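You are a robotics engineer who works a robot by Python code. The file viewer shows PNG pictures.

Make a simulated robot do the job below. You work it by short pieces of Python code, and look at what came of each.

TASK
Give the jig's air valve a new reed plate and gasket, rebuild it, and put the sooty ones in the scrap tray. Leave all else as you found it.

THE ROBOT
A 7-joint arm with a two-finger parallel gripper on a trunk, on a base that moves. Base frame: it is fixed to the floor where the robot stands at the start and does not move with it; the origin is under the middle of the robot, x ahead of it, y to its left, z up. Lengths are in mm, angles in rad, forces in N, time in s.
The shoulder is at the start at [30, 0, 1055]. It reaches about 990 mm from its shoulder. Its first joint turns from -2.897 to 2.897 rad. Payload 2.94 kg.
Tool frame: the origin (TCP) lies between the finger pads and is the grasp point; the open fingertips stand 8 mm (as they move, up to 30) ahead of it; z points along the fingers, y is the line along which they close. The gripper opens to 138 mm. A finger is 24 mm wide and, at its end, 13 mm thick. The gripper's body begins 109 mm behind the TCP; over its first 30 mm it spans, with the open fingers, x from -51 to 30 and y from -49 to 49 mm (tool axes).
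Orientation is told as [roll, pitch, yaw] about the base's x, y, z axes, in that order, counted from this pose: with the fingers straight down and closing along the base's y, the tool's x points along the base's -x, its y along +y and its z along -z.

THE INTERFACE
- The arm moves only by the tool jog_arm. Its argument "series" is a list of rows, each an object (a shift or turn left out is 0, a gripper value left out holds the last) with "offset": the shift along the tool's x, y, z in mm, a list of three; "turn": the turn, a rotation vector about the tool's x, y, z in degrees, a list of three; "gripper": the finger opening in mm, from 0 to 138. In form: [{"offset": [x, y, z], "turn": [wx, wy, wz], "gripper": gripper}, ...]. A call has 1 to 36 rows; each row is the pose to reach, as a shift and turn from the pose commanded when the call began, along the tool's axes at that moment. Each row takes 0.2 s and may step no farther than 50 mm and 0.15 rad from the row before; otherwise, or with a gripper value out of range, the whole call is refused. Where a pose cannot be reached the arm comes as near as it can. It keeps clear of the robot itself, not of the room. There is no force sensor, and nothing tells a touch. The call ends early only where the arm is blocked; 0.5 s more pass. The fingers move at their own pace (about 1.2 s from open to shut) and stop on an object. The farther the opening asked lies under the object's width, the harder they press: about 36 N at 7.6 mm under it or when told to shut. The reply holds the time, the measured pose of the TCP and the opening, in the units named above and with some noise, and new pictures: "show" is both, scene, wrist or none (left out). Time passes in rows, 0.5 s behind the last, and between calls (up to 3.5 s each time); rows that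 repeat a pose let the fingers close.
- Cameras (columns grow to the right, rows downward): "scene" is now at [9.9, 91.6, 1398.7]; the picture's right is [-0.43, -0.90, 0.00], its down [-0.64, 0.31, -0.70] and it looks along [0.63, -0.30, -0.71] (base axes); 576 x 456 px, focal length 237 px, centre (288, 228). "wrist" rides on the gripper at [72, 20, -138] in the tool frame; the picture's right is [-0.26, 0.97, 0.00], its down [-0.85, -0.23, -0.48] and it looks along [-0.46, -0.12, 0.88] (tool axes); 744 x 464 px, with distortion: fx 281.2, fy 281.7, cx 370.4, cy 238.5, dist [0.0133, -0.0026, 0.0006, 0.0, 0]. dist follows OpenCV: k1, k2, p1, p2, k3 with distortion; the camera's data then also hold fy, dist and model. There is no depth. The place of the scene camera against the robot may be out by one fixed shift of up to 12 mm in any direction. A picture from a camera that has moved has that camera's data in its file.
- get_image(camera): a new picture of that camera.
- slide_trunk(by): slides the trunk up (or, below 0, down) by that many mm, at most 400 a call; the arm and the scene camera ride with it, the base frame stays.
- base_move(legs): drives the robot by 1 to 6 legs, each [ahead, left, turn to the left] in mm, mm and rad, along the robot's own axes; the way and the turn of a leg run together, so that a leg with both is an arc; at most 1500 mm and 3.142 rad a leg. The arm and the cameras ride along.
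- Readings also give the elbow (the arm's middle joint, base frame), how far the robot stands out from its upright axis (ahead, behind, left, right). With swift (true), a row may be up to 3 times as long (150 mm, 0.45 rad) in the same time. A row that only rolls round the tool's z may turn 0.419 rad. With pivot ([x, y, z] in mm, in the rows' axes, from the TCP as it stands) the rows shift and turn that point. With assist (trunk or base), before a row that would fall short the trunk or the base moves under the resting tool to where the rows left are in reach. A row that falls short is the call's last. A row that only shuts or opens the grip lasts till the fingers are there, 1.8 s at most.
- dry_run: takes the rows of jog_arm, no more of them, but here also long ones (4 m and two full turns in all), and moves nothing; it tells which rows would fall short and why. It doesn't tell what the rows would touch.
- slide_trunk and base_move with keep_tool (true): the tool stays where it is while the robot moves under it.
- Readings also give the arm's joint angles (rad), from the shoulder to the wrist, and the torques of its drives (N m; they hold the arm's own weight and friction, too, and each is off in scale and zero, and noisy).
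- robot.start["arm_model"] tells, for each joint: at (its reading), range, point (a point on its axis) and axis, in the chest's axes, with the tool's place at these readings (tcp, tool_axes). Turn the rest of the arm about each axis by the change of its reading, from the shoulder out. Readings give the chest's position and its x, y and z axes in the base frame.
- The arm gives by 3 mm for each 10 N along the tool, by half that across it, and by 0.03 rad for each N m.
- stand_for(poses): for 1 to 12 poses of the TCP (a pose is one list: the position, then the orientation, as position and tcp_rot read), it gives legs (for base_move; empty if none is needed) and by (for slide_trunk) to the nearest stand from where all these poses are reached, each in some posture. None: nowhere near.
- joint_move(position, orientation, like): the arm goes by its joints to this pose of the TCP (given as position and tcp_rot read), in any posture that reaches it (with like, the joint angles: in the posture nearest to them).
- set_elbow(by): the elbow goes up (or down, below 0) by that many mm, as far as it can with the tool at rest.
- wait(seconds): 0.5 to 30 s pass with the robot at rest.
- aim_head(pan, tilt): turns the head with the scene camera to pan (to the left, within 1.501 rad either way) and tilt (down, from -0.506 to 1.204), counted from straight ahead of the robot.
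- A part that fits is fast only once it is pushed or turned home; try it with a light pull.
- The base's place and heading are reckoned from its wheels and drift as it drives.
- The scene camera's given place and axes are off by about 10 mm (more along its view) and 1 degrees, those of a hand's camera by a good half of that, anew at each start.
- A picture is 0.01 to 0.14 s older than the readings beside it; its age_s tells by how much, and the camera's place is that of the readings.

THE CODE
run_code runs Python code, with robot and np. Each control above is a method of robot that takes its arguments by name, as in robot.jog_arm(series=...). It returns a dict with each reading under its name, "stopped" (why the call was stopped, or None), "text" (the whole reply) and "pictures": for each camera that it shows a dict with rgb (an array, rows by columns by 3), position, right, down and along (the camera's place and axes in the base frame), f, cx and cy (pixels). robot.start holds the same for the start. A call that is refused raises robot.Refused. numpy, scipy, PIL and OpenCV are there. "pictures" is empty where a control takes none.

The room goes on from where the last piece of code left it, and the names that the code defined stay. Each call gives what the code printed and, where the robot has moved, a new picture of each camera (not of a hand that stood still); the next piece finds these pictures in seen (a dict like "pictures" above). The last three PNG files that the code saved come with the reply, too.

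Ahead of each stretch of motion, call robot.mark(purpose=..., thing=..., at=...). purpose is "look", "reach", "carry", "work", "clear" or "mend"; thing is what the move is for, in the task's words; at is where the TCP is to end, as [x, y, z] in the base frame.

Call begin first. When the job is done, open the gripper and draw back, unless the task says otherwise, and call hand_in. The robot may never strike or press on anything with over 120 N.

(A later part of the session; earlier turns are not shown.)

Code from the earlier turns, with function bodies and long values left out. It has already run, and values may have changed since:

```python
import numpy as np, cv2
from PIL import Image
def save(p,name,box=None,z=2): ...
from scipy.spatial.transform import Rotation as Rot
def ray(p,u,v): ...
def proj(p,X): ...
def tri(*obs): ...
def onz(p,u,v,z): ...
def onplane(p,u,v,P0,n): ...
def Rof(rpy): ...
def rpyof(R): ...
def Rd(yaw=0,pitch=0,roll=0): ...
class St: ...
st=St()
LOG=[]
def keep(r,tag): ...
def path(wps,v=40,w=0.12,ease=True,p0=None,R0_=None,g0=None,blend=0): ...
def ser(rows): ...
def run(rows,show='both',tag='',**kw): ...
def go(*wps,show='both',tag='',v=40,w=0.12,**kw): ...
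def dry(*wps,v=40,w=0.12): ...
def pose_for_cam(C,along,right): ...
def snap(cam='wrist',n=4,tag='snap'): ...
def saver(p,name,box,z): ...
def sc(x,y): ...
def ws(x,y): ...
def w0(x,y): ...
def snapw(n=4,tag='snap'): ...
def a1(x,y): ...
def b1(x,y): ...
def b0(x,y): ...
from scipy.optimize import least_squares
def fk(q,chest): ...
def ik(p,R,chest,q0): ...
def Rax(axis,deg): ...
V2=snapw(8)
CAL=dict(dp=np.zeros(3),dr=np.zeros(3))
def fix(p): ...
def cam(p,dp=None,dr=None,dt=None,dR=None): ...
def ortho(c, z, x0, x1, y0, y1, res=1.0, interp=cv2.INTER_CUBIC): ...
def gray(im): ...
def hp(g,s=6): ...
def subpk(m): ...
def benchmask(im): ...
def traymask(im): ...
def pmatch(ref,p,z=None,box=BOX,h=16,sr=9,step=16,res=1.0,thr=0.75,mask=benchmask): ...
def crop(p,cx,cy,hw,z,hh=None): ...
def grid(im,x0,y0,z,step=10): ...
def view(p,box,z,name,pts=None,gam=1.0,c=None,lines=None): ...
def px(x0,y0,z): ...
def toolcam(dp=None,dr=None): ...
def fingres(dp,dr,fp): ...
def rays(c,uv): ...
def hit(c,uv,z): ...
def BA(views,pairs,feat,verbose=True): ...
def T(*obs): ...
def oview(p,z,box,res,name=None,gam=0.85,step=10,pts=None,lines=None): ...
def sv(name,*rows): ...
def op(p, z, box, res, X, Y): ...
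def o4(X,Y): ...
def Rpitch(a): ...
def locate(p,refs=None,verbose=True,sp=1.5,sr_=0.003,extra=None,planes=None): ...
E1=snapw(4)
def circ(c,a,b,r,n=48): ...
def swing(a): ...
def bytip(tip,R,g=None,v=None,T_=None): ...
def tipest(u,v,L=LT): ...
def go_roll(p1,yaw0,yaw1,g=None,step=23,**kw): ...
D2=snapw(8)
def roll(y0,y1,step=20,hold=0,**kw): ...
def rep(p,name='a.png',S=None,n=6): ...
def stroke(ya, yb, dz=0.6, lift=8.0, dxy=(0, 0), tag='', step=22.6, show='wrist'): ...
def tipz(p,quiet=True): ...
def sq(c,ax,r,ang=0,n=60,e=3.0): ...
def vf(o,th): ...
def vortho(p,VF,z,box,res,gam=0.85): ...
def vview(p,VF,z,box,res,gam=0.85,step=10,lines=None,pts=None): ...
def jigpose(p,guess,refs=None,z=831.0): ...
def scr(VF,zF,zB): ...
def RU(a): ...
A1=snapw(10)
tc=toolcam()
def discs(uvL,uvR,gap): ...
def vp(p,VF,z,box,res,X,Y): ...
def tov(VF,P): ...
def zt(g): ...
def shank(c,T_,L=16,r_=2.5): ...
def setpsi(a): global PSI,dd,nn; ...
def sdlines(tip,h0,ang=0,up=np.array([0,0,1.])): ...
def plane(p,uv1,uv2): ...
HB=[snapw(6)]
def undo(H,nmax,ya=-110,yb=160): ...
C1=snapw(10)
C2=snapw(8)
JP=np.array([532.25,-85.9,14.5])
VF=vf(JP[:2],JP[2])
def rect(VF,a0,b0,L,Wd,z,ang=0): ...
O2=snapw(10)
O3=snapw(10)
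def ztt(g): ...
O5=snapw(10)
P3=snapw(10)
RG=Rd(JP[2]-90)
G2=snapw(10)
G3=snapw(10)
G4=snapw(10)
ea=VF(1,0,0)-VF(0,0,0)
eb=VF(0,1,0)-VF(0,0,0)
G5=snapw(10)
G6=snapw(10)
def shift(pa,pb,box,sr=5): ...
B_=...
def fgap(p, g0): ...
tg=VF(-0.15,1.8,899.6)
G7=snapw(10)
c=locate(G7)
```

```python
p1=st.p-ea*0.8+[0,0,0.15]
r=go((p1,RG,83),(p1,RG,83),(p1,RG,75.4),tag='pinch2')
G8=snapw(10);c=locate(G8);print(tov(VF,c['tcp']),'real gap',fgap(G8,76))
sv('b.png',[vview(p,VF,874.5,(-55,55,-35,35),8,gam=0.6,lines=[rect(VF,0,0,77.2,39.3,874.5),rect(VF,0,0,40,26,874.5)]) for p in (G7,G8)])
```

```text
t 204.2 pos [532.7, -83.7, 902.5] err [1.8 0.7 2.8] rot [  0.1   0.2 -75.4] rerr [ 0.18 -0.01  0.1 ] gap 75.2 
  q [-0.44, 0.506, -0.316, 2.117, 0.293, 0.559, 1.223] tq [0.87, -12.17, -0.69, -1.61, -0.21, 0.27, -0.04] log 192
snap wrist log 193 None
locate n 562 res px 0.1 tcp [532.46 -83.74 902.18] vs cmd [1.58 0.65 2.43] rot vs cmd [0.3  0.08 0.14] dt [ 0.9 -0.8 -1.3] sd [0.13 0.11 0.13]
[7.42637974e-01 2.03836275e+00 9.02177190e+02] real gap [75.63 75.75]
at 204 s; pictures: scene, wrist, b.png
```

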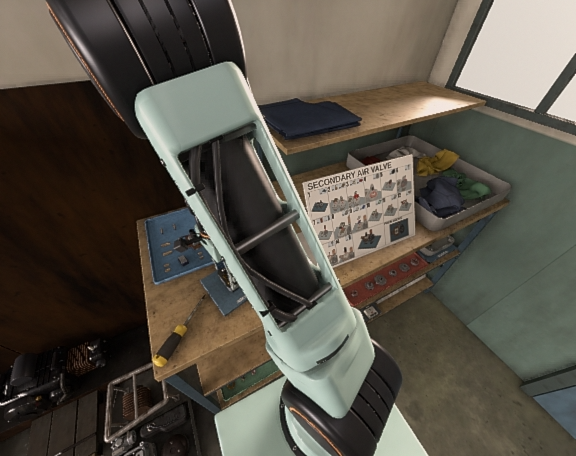

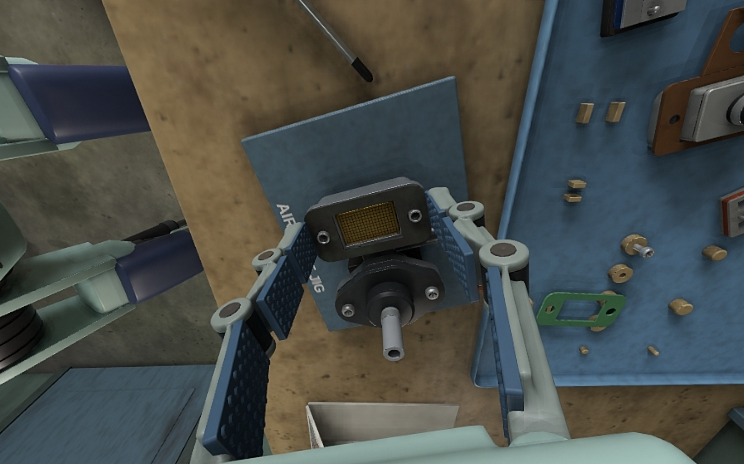

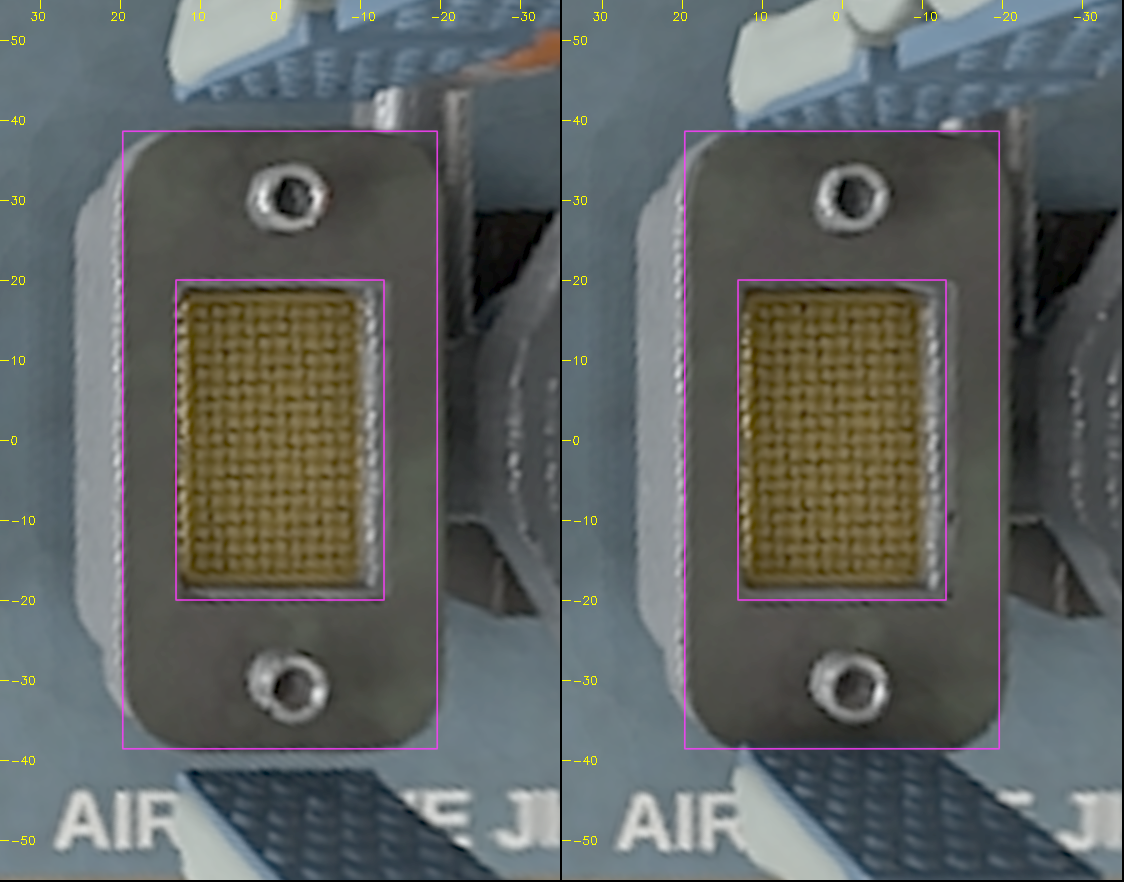

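```python
robot.mark(purpose='mend',thing='sooty gasket: prop its far end on the dowel',at=[float(x) for x in st.p+eb*5+[0,0,9]])
r=go((st.p+[0,0,9],RG,75.4,1.6),tag='raiseEnd')
G9=snapw(10);c=locate(G9);print(tov(VF,c['tcp']),'real gap',fgap(G9,75.5))
sv('b.png',[vview(p,VF,874.5,(-55,55,-35,35),8,gam=0.6,lines=[rect(VF,0,0,77.2,39.3,874.5),rect(VF,0,0,40,26,874.5)]) for p in (G8,G9)])
```

```text
t 205.8 pos [531.9, -83.8, 908.4] err [ 1.   0.6 -0.4] rot [  0.2   0.1 -75.4] rerr [ 0.11 -0.21  0.1 ] gap 75.2 
  q [-0.447, 0.489, -0.323, 2.122, 0.286, 0.567, 1.232] tq [0.42, -14.14, -0.41, -3.83, 0.05, 0.08, 0.01] log 195
snap wrist log 196 None
locate n 608 res px 0.09 tcp [531.43 -83.44 907.89] vs cmd [ 0.55  0.95 -0.86] rot vs cmd [ 0.34 -0.07  0.14] dt [ 1.2  0.8 -1.2] sd [0.14 0.11 0.13]
[-1.77765663e-01  2.58537531e+00  9.07885530e+02] real gap [75.7  75.77]
at 206 s; pictures: scene, wrist, b.png
```

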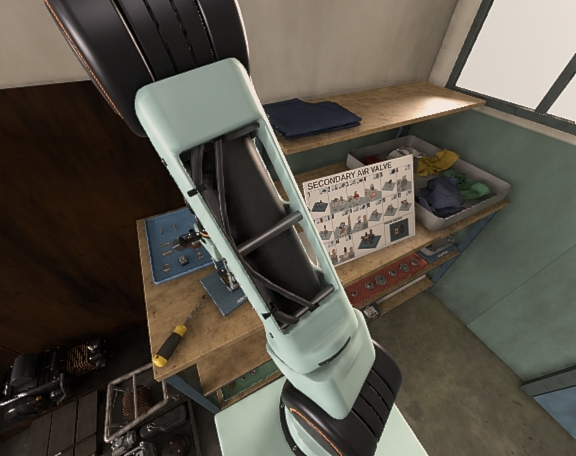

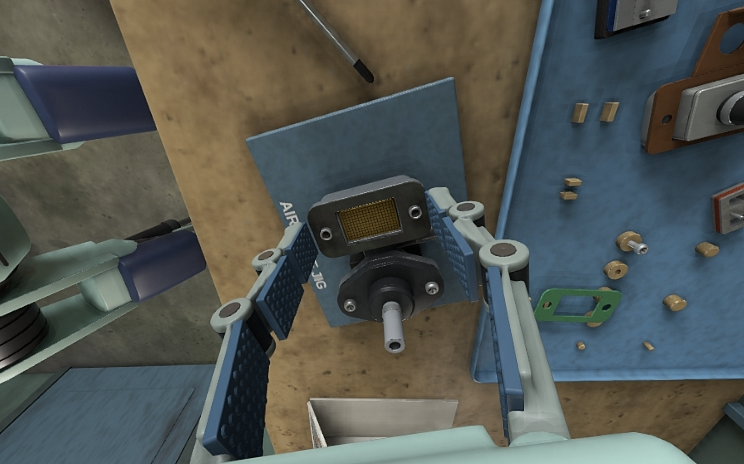

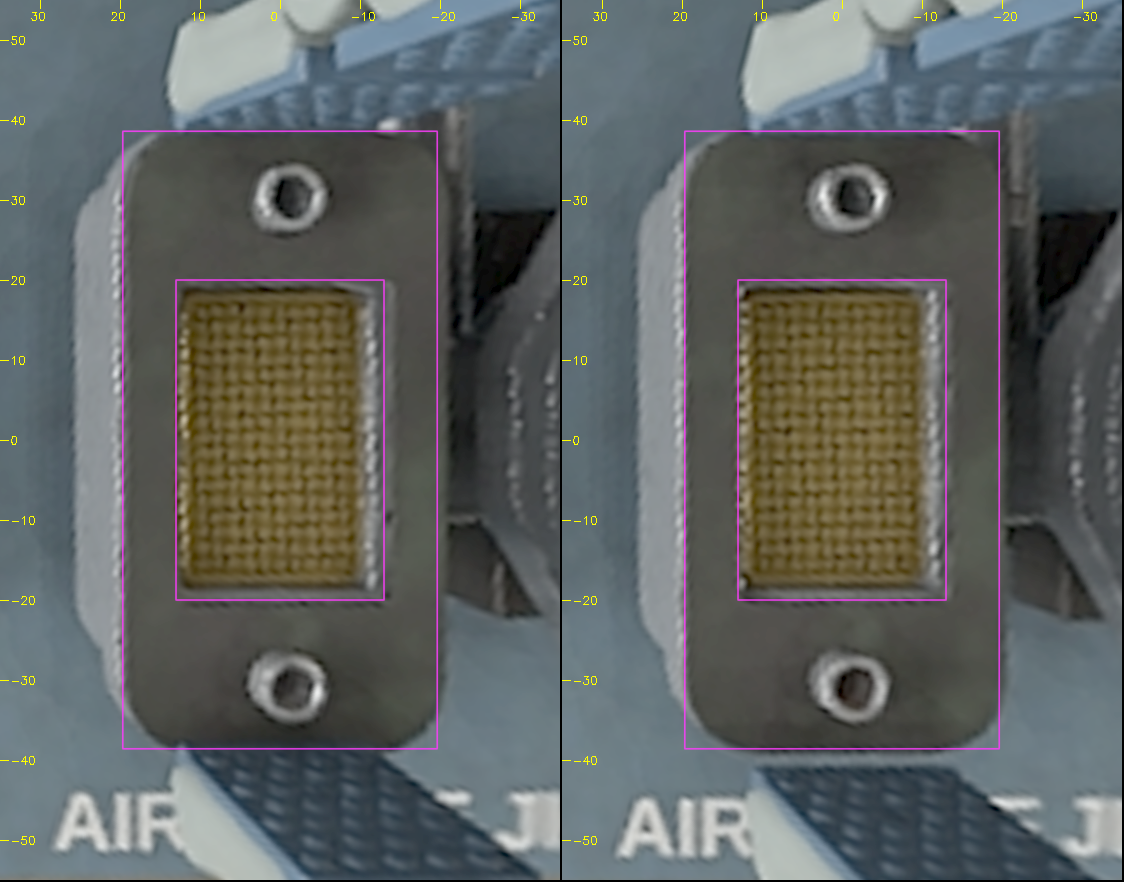

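```python
st.p=c['tcp'].copy()
tg=VF(1.0,1.0,899.2)
r=go((st.p,RG,83),(tg+[0,0,3],RG,83,3),(tg,RG,83,1.6),tag='atGasket3')
G10=snapw(10);c=locate(G10);print(tov(VF,c['tcp']),'real gap',fgap(G10,83))
```

```text
t 207.5 pos [532.1, -85.1, 900.3] err [-0.9 -0.4  1.1] rot [  0.2   0.1 -75.4] rerr [ 0.11 -0.21  0.1 ] gap 83.2 
  q [-0.436, 0.508, -0.314, 2.119, 0.295, 0.553, 1.222] tq [-0.08, -14.5, -0.46, -3.77, 0.0, -0.05, 0.06] log 198
snap wrist log 199 None
locate n 556 res px 0.11 tcp [532.39 -84.76 901.02] vs cmd [-0.57 -0.08  1.82] rot vs cmd [ 0.35 -0.03  0.12] dt [ 2.8  0.4 -1. ] sd [0.13 0.11 0.13]
[4.25115718e-01 1.06759275e+00 9.01019641e+02] real gap [83.44 83.47]
at 208 s; pictures: scene, wrist
```

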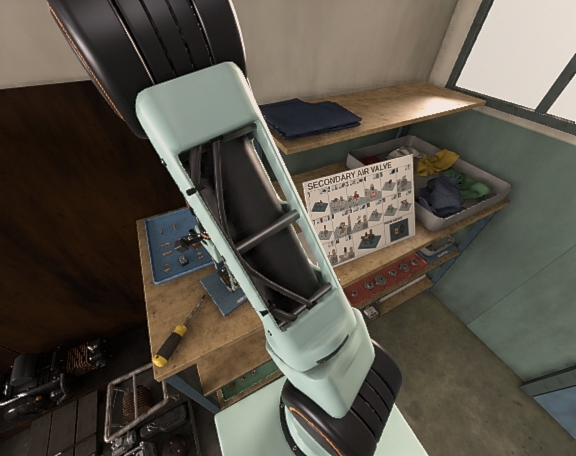

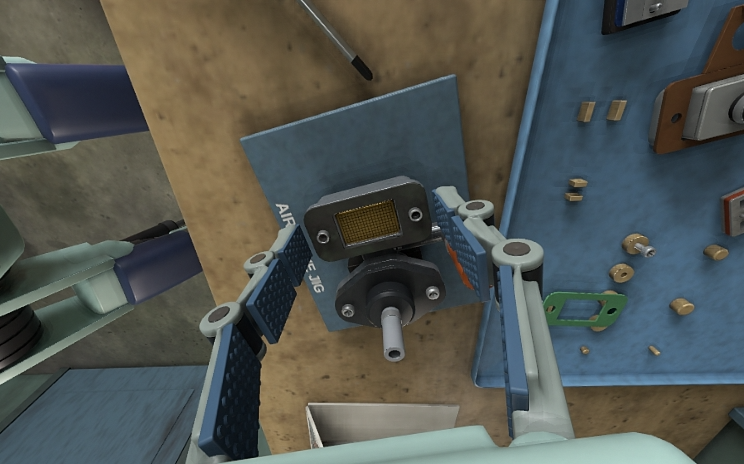

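```python
import inspect
print(st.p, st.g, st.last['finger_gap'])
K0=snapw(4); c=locate(K0)
print(tov(VF,c['tcp']))
Image.fromarray(K0['rgb']).resize((1488,928),Image.BICUBIC).save('a.png')
sv('b.png',[vview(K0,VF,874.5,(-60,60,-45,45),7,lines=[rect(VF,0,0,77.2,39.3,874.5)])])
S=snap('scene',2); Image.fromarray(S['rgb']).resize((1152,912),Image.BICUBIC).save('c.png')
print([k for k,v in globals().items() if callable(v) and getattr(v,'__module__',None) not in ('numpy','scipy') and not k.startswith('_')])
```

```text
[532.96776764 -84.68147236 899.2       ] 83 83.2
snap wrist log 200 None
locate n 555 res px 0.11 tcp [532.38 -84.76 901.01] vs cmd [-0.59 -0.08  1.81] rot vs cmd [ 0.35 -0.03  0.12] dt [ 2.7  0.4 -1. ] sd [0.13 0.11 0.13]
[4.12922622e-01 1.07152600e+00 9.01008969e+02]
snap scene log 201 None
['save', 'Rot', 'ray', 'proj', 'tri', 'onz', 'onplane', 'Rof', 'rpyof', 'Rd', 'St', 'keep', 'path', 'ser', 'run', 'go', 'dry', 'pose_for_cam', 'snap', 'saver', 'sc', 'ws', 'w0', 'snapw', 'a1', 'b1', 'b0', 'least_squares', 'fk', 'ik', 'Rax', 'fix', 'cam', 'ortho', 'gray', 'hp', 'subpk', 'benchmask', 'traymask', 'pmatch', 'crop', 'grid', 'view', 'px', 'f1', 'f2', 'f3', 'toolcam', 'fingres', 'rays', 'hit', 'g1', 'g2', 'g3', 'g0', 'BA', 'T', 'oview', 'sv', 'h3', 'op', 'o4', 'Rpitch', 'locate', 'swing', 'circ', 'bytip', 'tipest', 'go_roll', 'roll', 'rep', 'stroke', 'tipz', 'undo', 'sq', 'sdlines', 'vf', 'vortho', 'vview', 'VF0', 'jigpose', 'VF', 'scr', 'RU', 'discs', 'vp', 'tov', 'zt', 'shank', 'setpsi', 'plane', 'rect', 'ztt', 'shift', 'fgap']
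at 208 s; pictures: a.png, b.png, c.png
```

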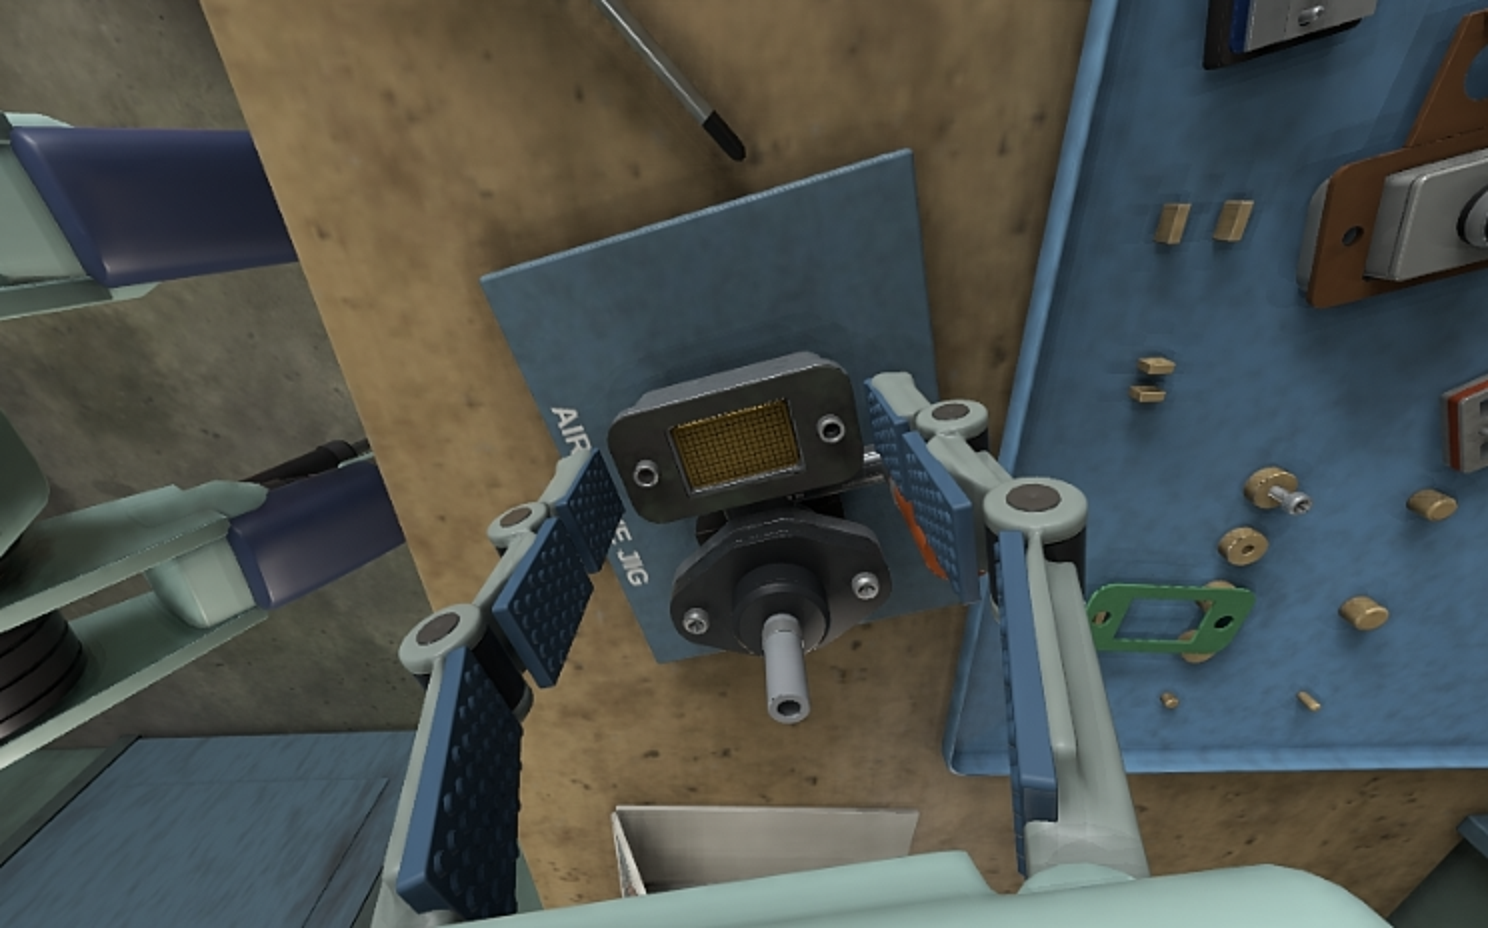

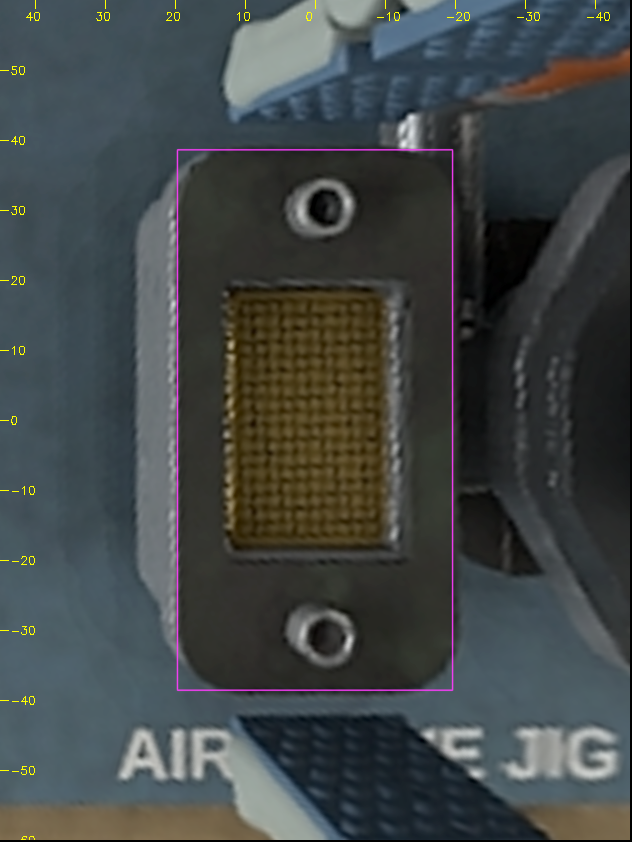

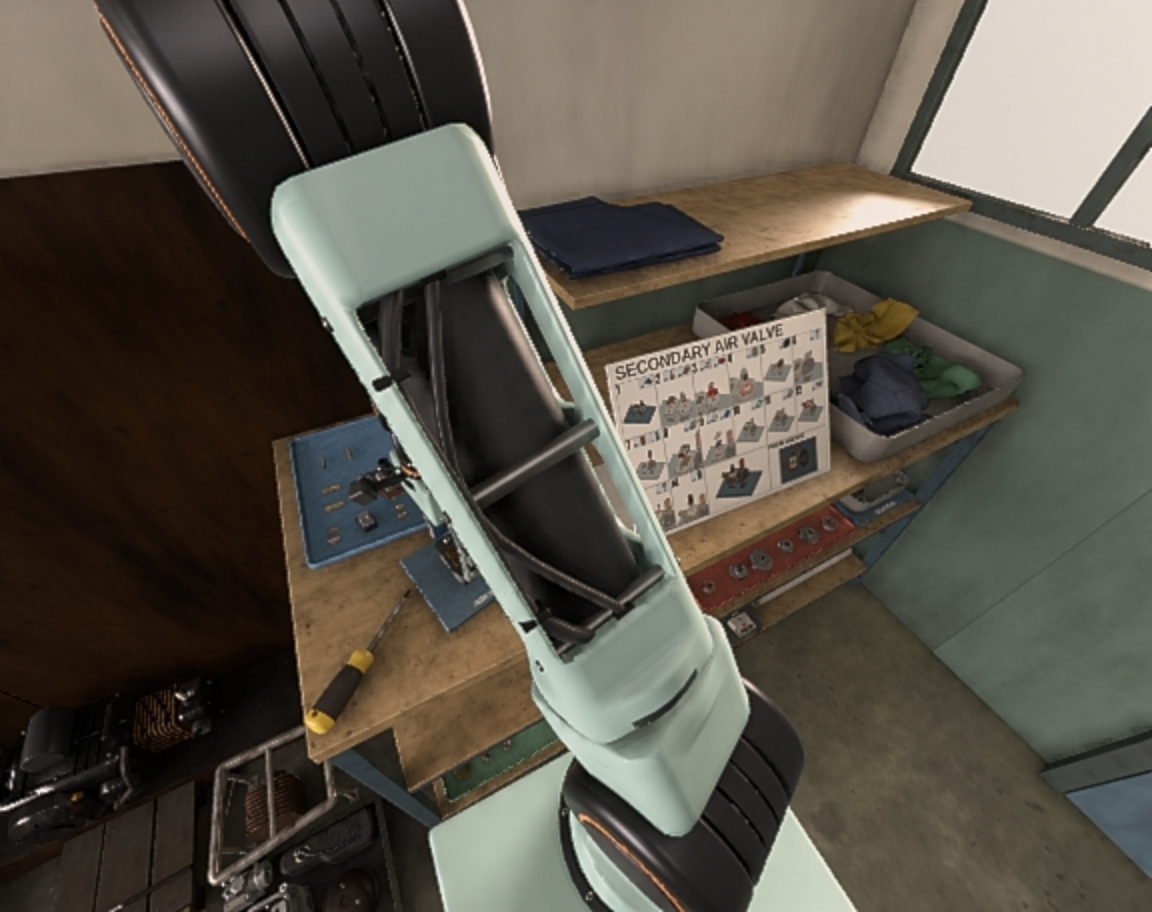

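```python
robot.mark(purpose='reach',thing='sooty gasket',at=VF(2.4,1.0,899.3).tolist())
r=go((VF(2.6,1.0,897.5),RG,83,1.2),tag='gk low')
K1=snapw(4); c=locate(K1); print(tov(VF,c['tcp']).round(2),fgap(K1,83))
sv('a.png',[view(K1,(270,190,350,280),7,None,gam=0.8),view(K1,(400,165,480,255),7,None,gam=0.8)])
```

```text
t 208.4 pos [535.1, -84.8, 899.1] err [ 0.6 -0.5  1.6] rot [  0.2   0.1 -75.4] rerr [ 0.11 -0.21  0.1 ] gap 83.2 
  q [-0.431, 0.517, -0.311, 2.114, 0.298, 0.55, 1.216] tq [0.5, -14.44, -0.47, -3.68, 0.06, -0.13, -0.02] log 203
snap wrist log 204 None
locate n 535 res px 0.11 tcp [535.02 -84.92 898.65] vs cmd [ 0.5  -0.64  1.15] rot vs cmd [ 0.35 -0.07  0.14] dt [ 0.9 -1.3  0.2] sd [0.13 0.11 0.12]
[2.9300e+00 2.6000e-01 8.9865e+02] [83.42 83.5 ]
at 208 s; pictures: scene, wrist, a.png
```

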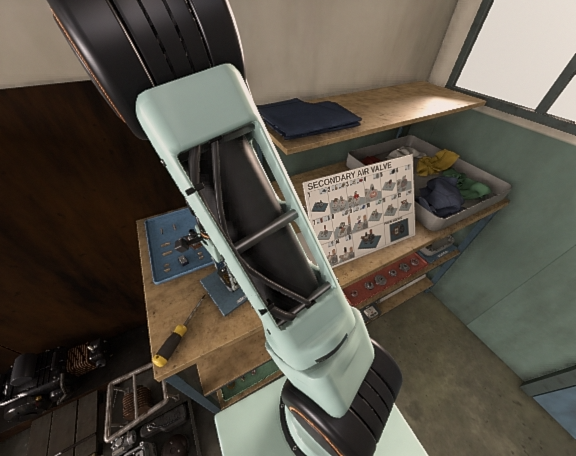

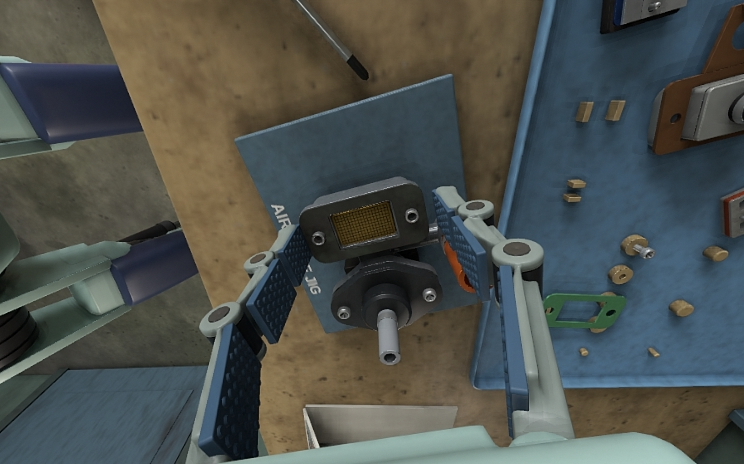

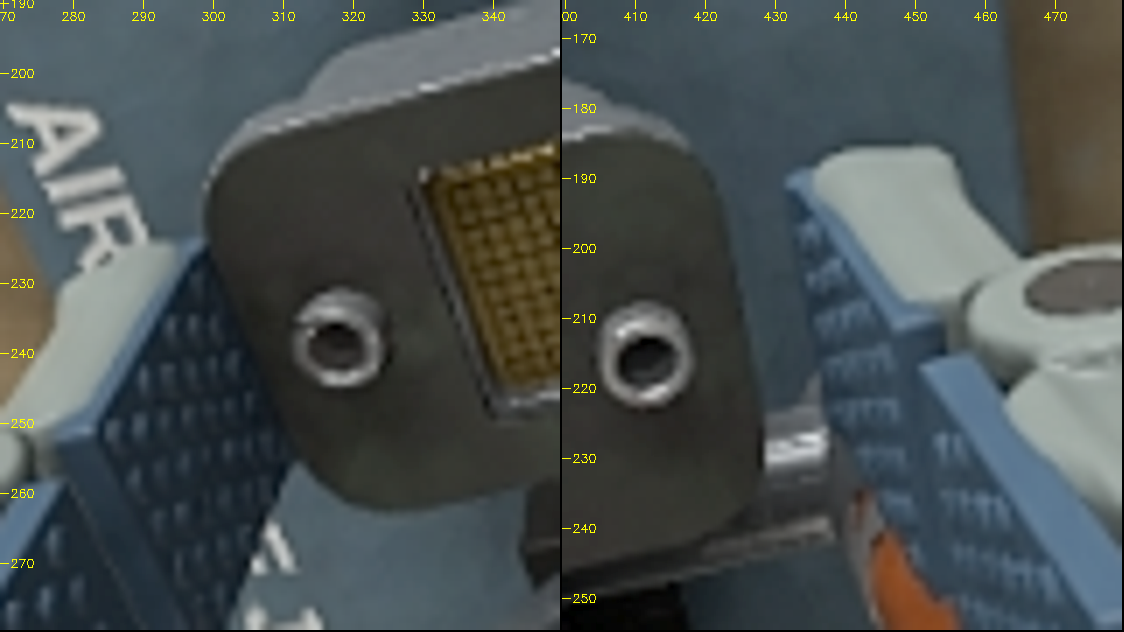

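```python
robot.mark(purpose='work',thing='sooty gasket',at=VF(4.2,1.0,903.5).tolist())
r=go((VF(4.2,1.0,897.5),RG,83,0.8),(VF(4.2,1.0,903.0),RG,83,0.8),tag='gk peel')
K2=snapw(4); c=locate(K2); print(tov(VF,c['tcp']).round(2),fgap(K2,83))
sv('a.png',[view(K2,(270,180,350,280),7,None,gam=0.8),view(K2,(400,165,480,265),7,None,gam=0.8)])
```

```text
t 210.5 pos [535.1, -85.9, 904.7] err [-1.  -2.   1.7] rot [  0.2   0.1 -75.4] rerr [ 0.11 -0.21  0.1 ] gap 83.2 
  q [-0.435, 0.506, -0.318, 2.11, 0.291, 0.564, 1.22] tq [0.18, -15.1, -0.56, -3.74, -0.04, 0.09, 0.02] log 206
snap wrist log 207 None
locate n 586 res px 0.11 tcp [535.68 -85.64 903.02] vs cmd [-0.39 -1.76  0.02] rot vs cmd [ 0.35 -0.05  0.14] dt [ 2.4 -0.4 -1.7] sd [0.13 0.11 0.13]
[ 3.3900e+00 -6.1000e-01  9.0302e+02] [83.43 83.47]
at 211 s; pictures: scene, wrist, a.png
```

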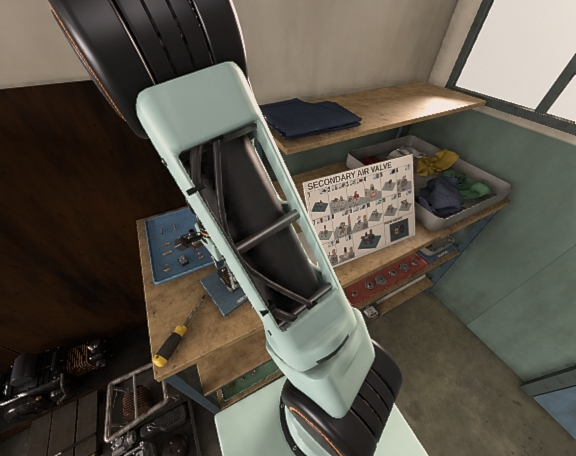

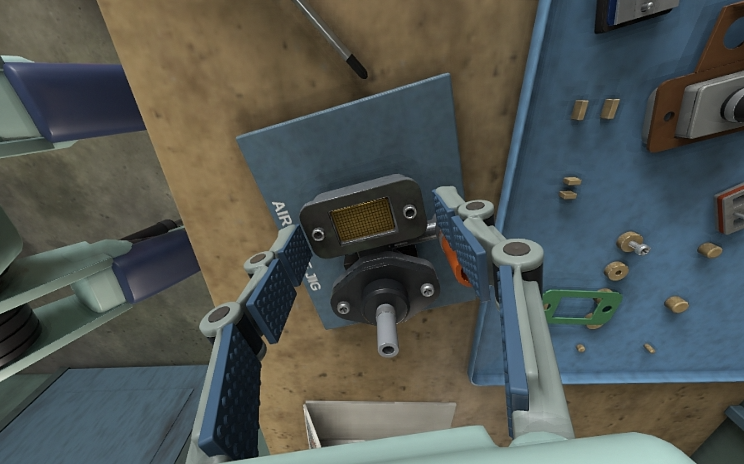

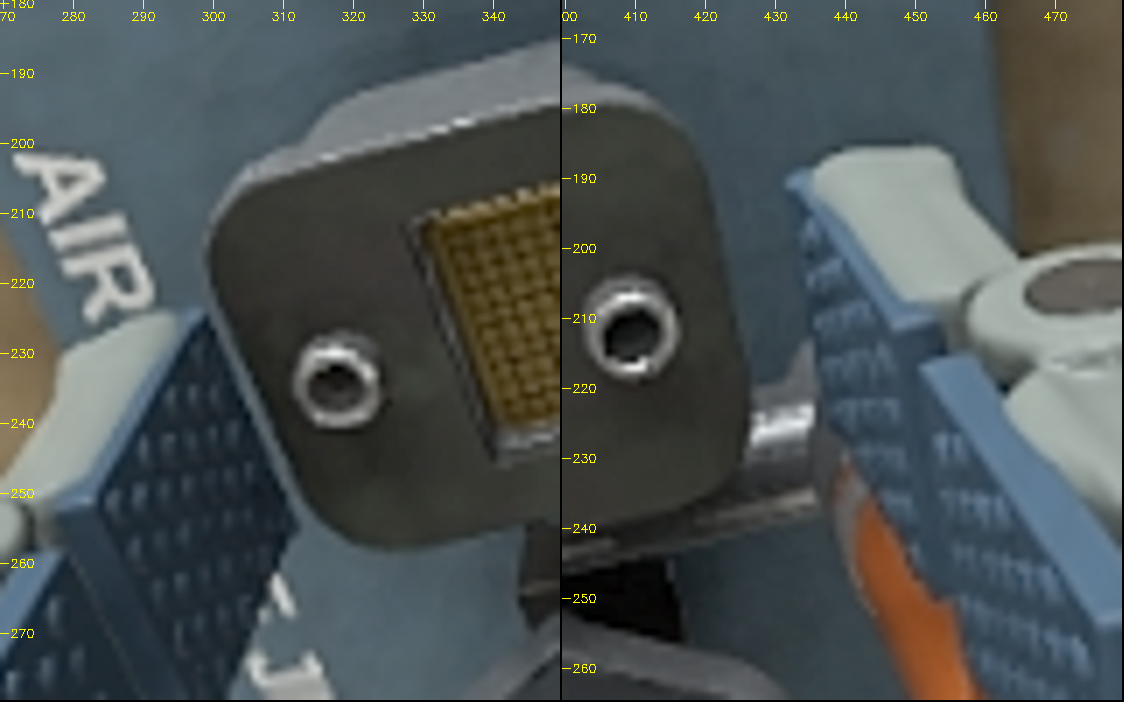

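```python
ims=[vview(p,VF,874.5,(-50,-10,-26,28),11,lines=[rect(VF,0,0,77.2,39.3,874.5)],gam=0.7) for p in (K0,K1,K2)]
sv('a.png',ims[:2],[ims[2]])
for p in (K0,K1,K2): print(jigpose(p,JP))
```

```text
jig [531.56 -86.66  14.49] 55 0.18
[531.56347121 -86.66077072  14.49161406]
jig [531.57 -86.62  14.47] 55 0.19
[531.57413972 -86.62462417  14.47493019]
jig [531.54 -86.62  14.48] 54 0.18
[531.53997901 -86.61960606  14.47862268]
at 211 s; pictures: a.png
```

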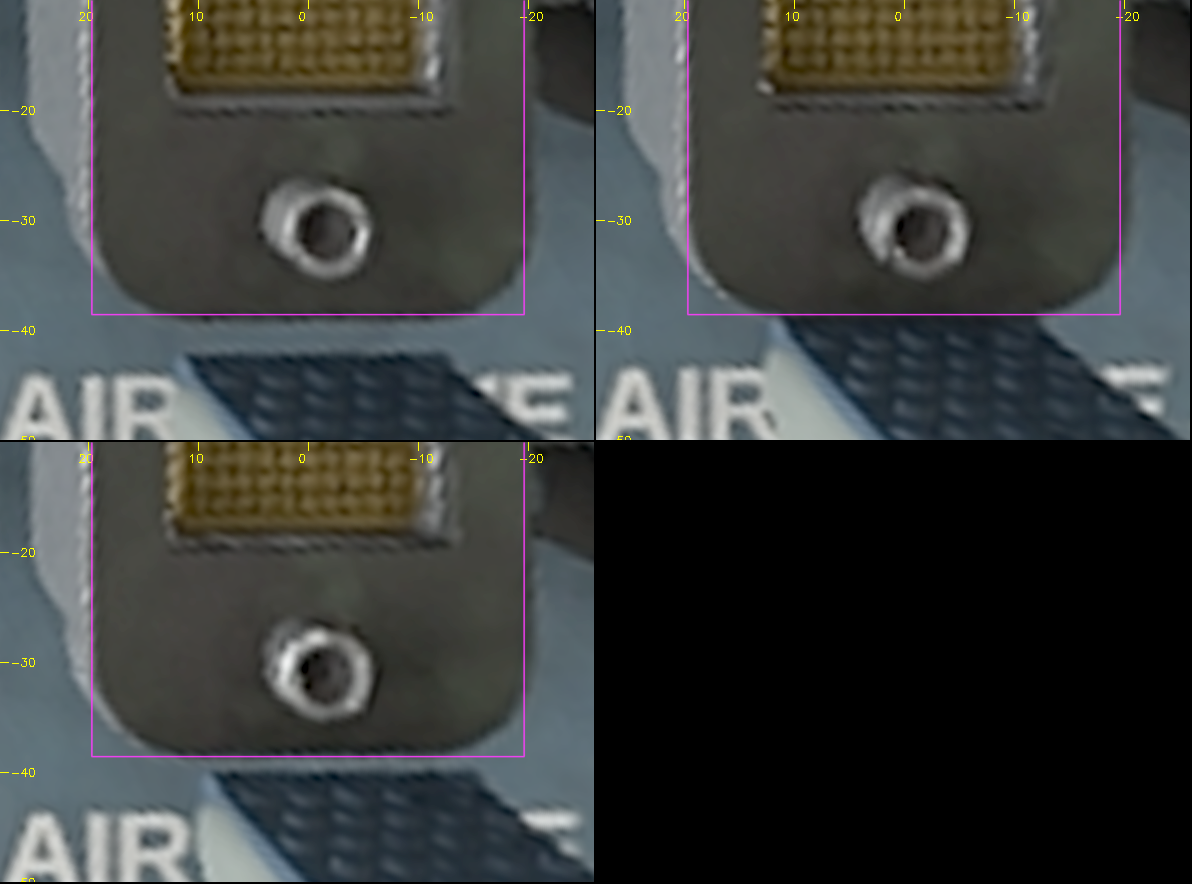

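```python
names=['G2','G3','G4','G5','G6','G7','G8','G9','G10','K0','K1','K2']
ims=[]
for n in names:
    p=globals()[n]; c=cam(p)
    print(n,p['gap'],tov(VF,c['tcp']).round(2),fgap(p,p['gap']), 'tips z',(c['tcp'][2]-ztt(p['gap'])).round(2), np.degrees(Rot.from_matrix(c['R']@RG.T).as_rotvec()).round(2))
for n in ['G3','G4','G7','G8','G9','K1']:
    p=globals()[n]
    ims.append(vview(p,VF,874.5,(-50,50,-26,28),5.5,lines=[rect(VF,0,0,77.2,39.3,874.5)],gam=0.7))
sv('a.png',ims[:3],ims[3:])
```

```text
G2 85.7 [-4.9000e-01  2.8800e+00  9.0179e+02] [85.7 85.7] tips z 875.84 [0.24 0.17 0.03]
G3 74.3 [5.8000e-01 2.8500e+00 9.0151e+02] [76.08 76.27] tips z 873.78 [0.28 0.05 0.02]
G4 73.7 [  1.15   2.96 908.16] [74.02 74.42] tips z 880.35 [ 0.29 -0.01  0.07]
G5 79.6 [ -1.62   2.13 902.98] [79.95 79.88] tips z 876.01 [ 0.43 -0.36  0.1 ]
G6 72.9 [ -0.97   1.97 916.03] [73.21 73.2 ] tips z 888.13 [0.31 0.1  0.15]
G7 82.7 [7.100e-01 1.340e+00 8.996e+02] [83.09 83.14] tips z 873.13 [0.33 0.12 0.14]
G8 75.2 [7.4000e-01 2.0400e+00 9.0218e+02] [75.63 75.75] tips z 874.57 [0.3  0.08 0.14]
G9 75.2 [-1.8000e-01  2.5900e+00  9.0789e+02] [75.7  75.77] tips z 880.28 [ 0.34 -0.07  0.14]
G10 83.2 [4.3000e-01 1.0700e+00 9.0102e+02] [83.44 83.47] tips z 874.64 [ 0.35 -0.03  0.12]
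K0 83.2 [4.1000e-01 1.0700e+00 9.0101e+02] [83.44 83.47] tips z 874.63 [ 0.35 -0.03  0.12]
K1 83.2 [2.9300e+00 2.6000e-01 8.9865e+02] [83.42 83.5 ] tips z 872.27 [ 0.35 -0.07  0.14]
K2 83.2 [ 3.3900e+00 -6.1000e-01  9.0302e+02] [83.43 83.47] tips z 876.64 [ 0.35 -0.05  0.14]
at 211 s; pictures: a.png
```

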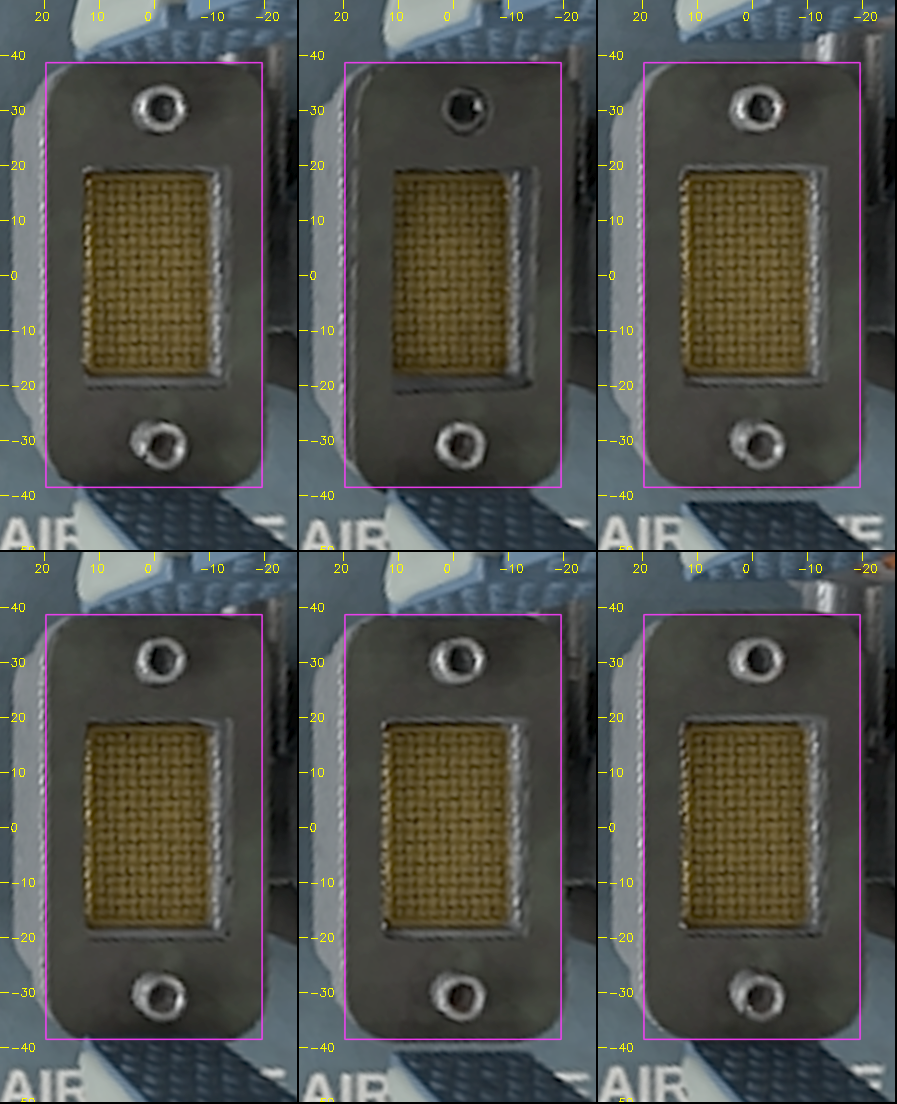

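```python
robot.mark(purpose='mend',thing='sooty gasket: centred light pinch at its ends',at=VF(0,-0.6,900.3).tolist())
r=go((VF(0.3,1.0,902.0),RG,83,2),(VF(0.3,1.0,896.3),RG,83,2),(VF(0.3,1.0,900.3),RG,83,1.4),tag='gk centre')
K3=snapw(4); c=locate(K3); print(tov(VF,c['tcp']).round(2),fgap(K3,83),'overlap at 77:',874.5-(c['tcp'][2]-ztt(77)))
sv('a.png',[vview(K3,VF,874.5,(-50,50,-26,28),9,lines=[rect(VF,0,0,77.2,39.3,874.5)],gam=0.7)])
```

```text
t 212.7 pos [532.8, -85.7, 902.0] err [ 0.5 -0.8  1.7] rot [  0.2   0.1 -75.4] rerr [ 0.11 -0.21  0.1 ] gap 83.2 
  q [-0.435, 0.506, -0.314, 2.122, 0.295, 0.552, 1.218] tq [-0.09, -14.98, -0.71, -3.97, -0.07, 0.07, 0.05] log 209
snap wrist log 210 None
locate n 553 res px 0.12 tcp [532.01 -85.43 900.44] vs cmd [-0.28 -0.58  0.14] rot vs cmd [ 0.35 -0.06  0.13] dt [ 1.2 -0.5 -1. ] sd [0.14 0.11 0.13]
[-1.1000e-01  5.1000e-01  9.0044e+02] [83.7  83.46] overlap at 77: 1.412427388222227
at 213 s; pictures: scene, wrist, a.png
```

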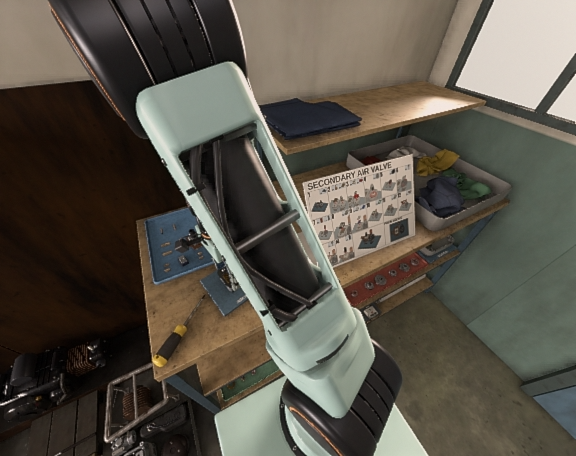

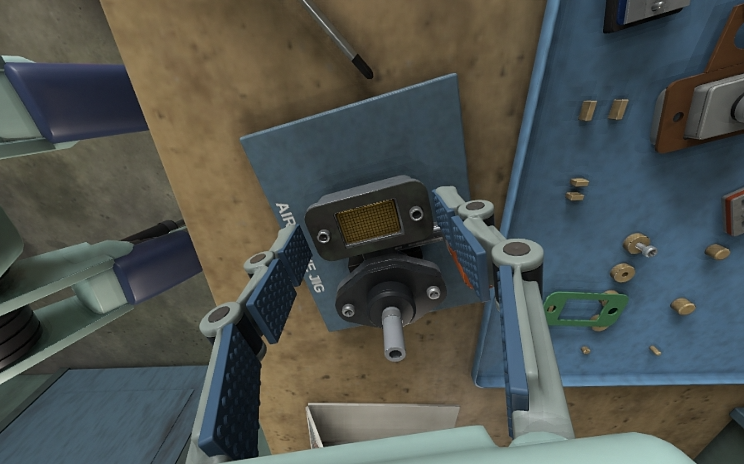

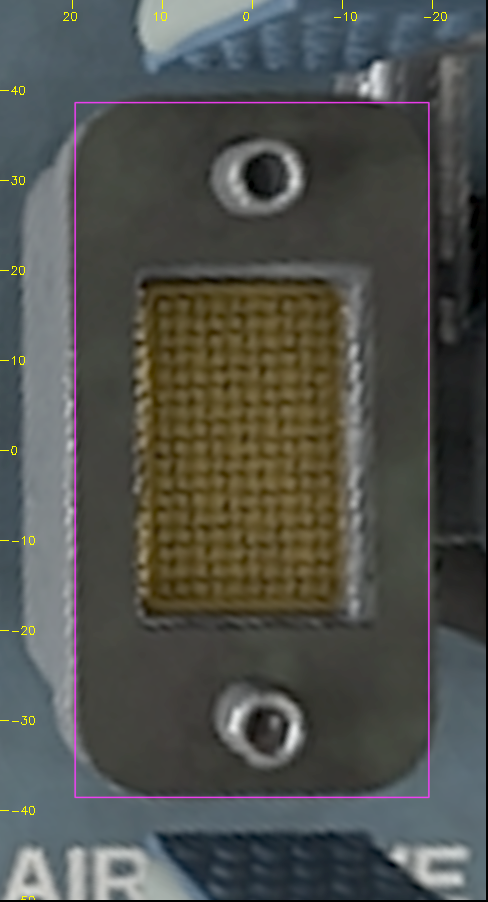

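```python
r=go((st.p,RG,75.9),tag='gk pinch')
K4=snapw(4); c=locate(K4); print(tov(VF,c['tcp']).round(2),fgap(K4,76),'overlap:',874.5-(c['tcp'][2]-ztt(77)))
sv('a.png',[vview(p,VF,874.5,(-50,50,-26,28),9,lines=[rect(VF,0,0,77.2,39.3,874.5)],gam=0.7) for p in (K3,K4)])
```

```text
t 213.5 pos [532.5, -85.7, 902.9] err [ 0.2 -0.8  2.6] rot [  0.2   0.1 -75.4] rerr [ 0.11 -0.21  0.1 ] gap 74.2 
  q [-0.438, 0.503, -0.316, 2.122, 0.293, 0.555, 1.222] tq [-0.06, -12.86, -0.36, -3.21, 0.04, -0.3, 0.05] log 212
snap wrist log 213 None
locate n 579 res px 0.11 tcp [531.35 -84.9  902.24] vs cmd [-0.94 -0.04  1.94] rot vs cmd [ 0.31 -0.07  0.13] dt [ 2.1 -0.5 -1.7] sd [0.13 0.11 0.13]
[-6.2000e-01  1.1900e+00  9.0224e+02] [74.45 74.46] overlap: -0.38708050622449264
at 214 s; pictures: scene, wrist, a.png
```

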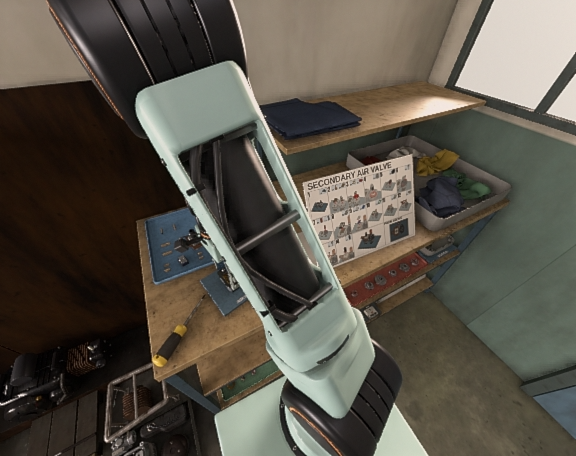

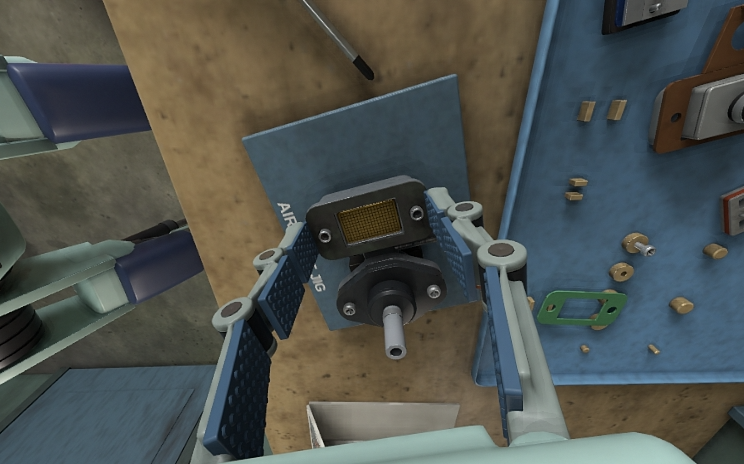

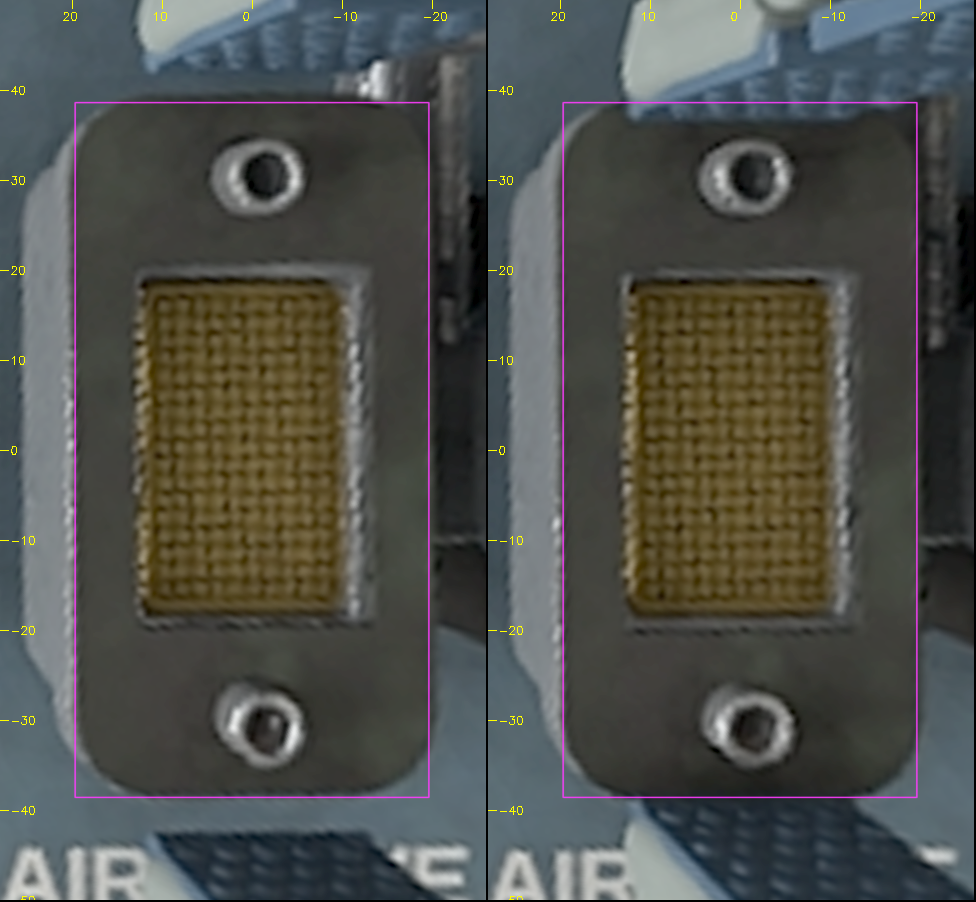

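```python
robot.mark(purpose='mend',thing='sooty gasket: peel its near end up with one pad',at=VF(2.4,0,899.5).tolist())
r=go((st.p,RG,83),(VF(0.6,0.6,896.6),RG,83,2),(VF(2.8,0.6,899.3),RG,83,1.0),tag='gk low2')
K5=snapw(4); c=locate(K5); g=fgap(K5,83).mean(); print(tov(VF,c['tcp']).round(2),g,'overlap:',874.5-(c['tcp'][2]-ztt(g)),'near pad a',tov(VF,c['tcp'])[0]-g/2)
sv('a.png',[vview(p,VF,874.5,(-50,50,-26,28),9,lines=[rect(VF,0,0,77.2,39.3,874.5)],gam=0.7) for p in (K5,)])
```

```text
t 215.3 pos [533.6, -85.2, 900.4] err [-1.2 -0.6  1.1] rot [  0.2   0.1 -75.4] rerr [ 0.11 -0.21  0.1 ] gap 82.6 
  q [-0.435, 0.511, -0.314, 2.115, 0.297, 0.552, 1.218] tq [-0.06, -14.89, -0.46, -3.8, -0.02, 0.09, 0.05] log 215
snap wrist log 216 None
locate n 538 res px 0.11 tcp [534.1  -85.28 899.5 ] vs cmd [-0.71 -0.66  0.2 ] rot vs cmd [ 0.31 -0.07  0.12] dt [ 2.1 -1.3 -0.3] sd [0.13 0.11 0.12]
[1.940e+00 1.400e-01 8.995e+02] 83.27000000000001 overlap: 1.3692012478874176 near pad a -39.690926085561046
at 215 s; pictures: scene, wrist, a.png
```

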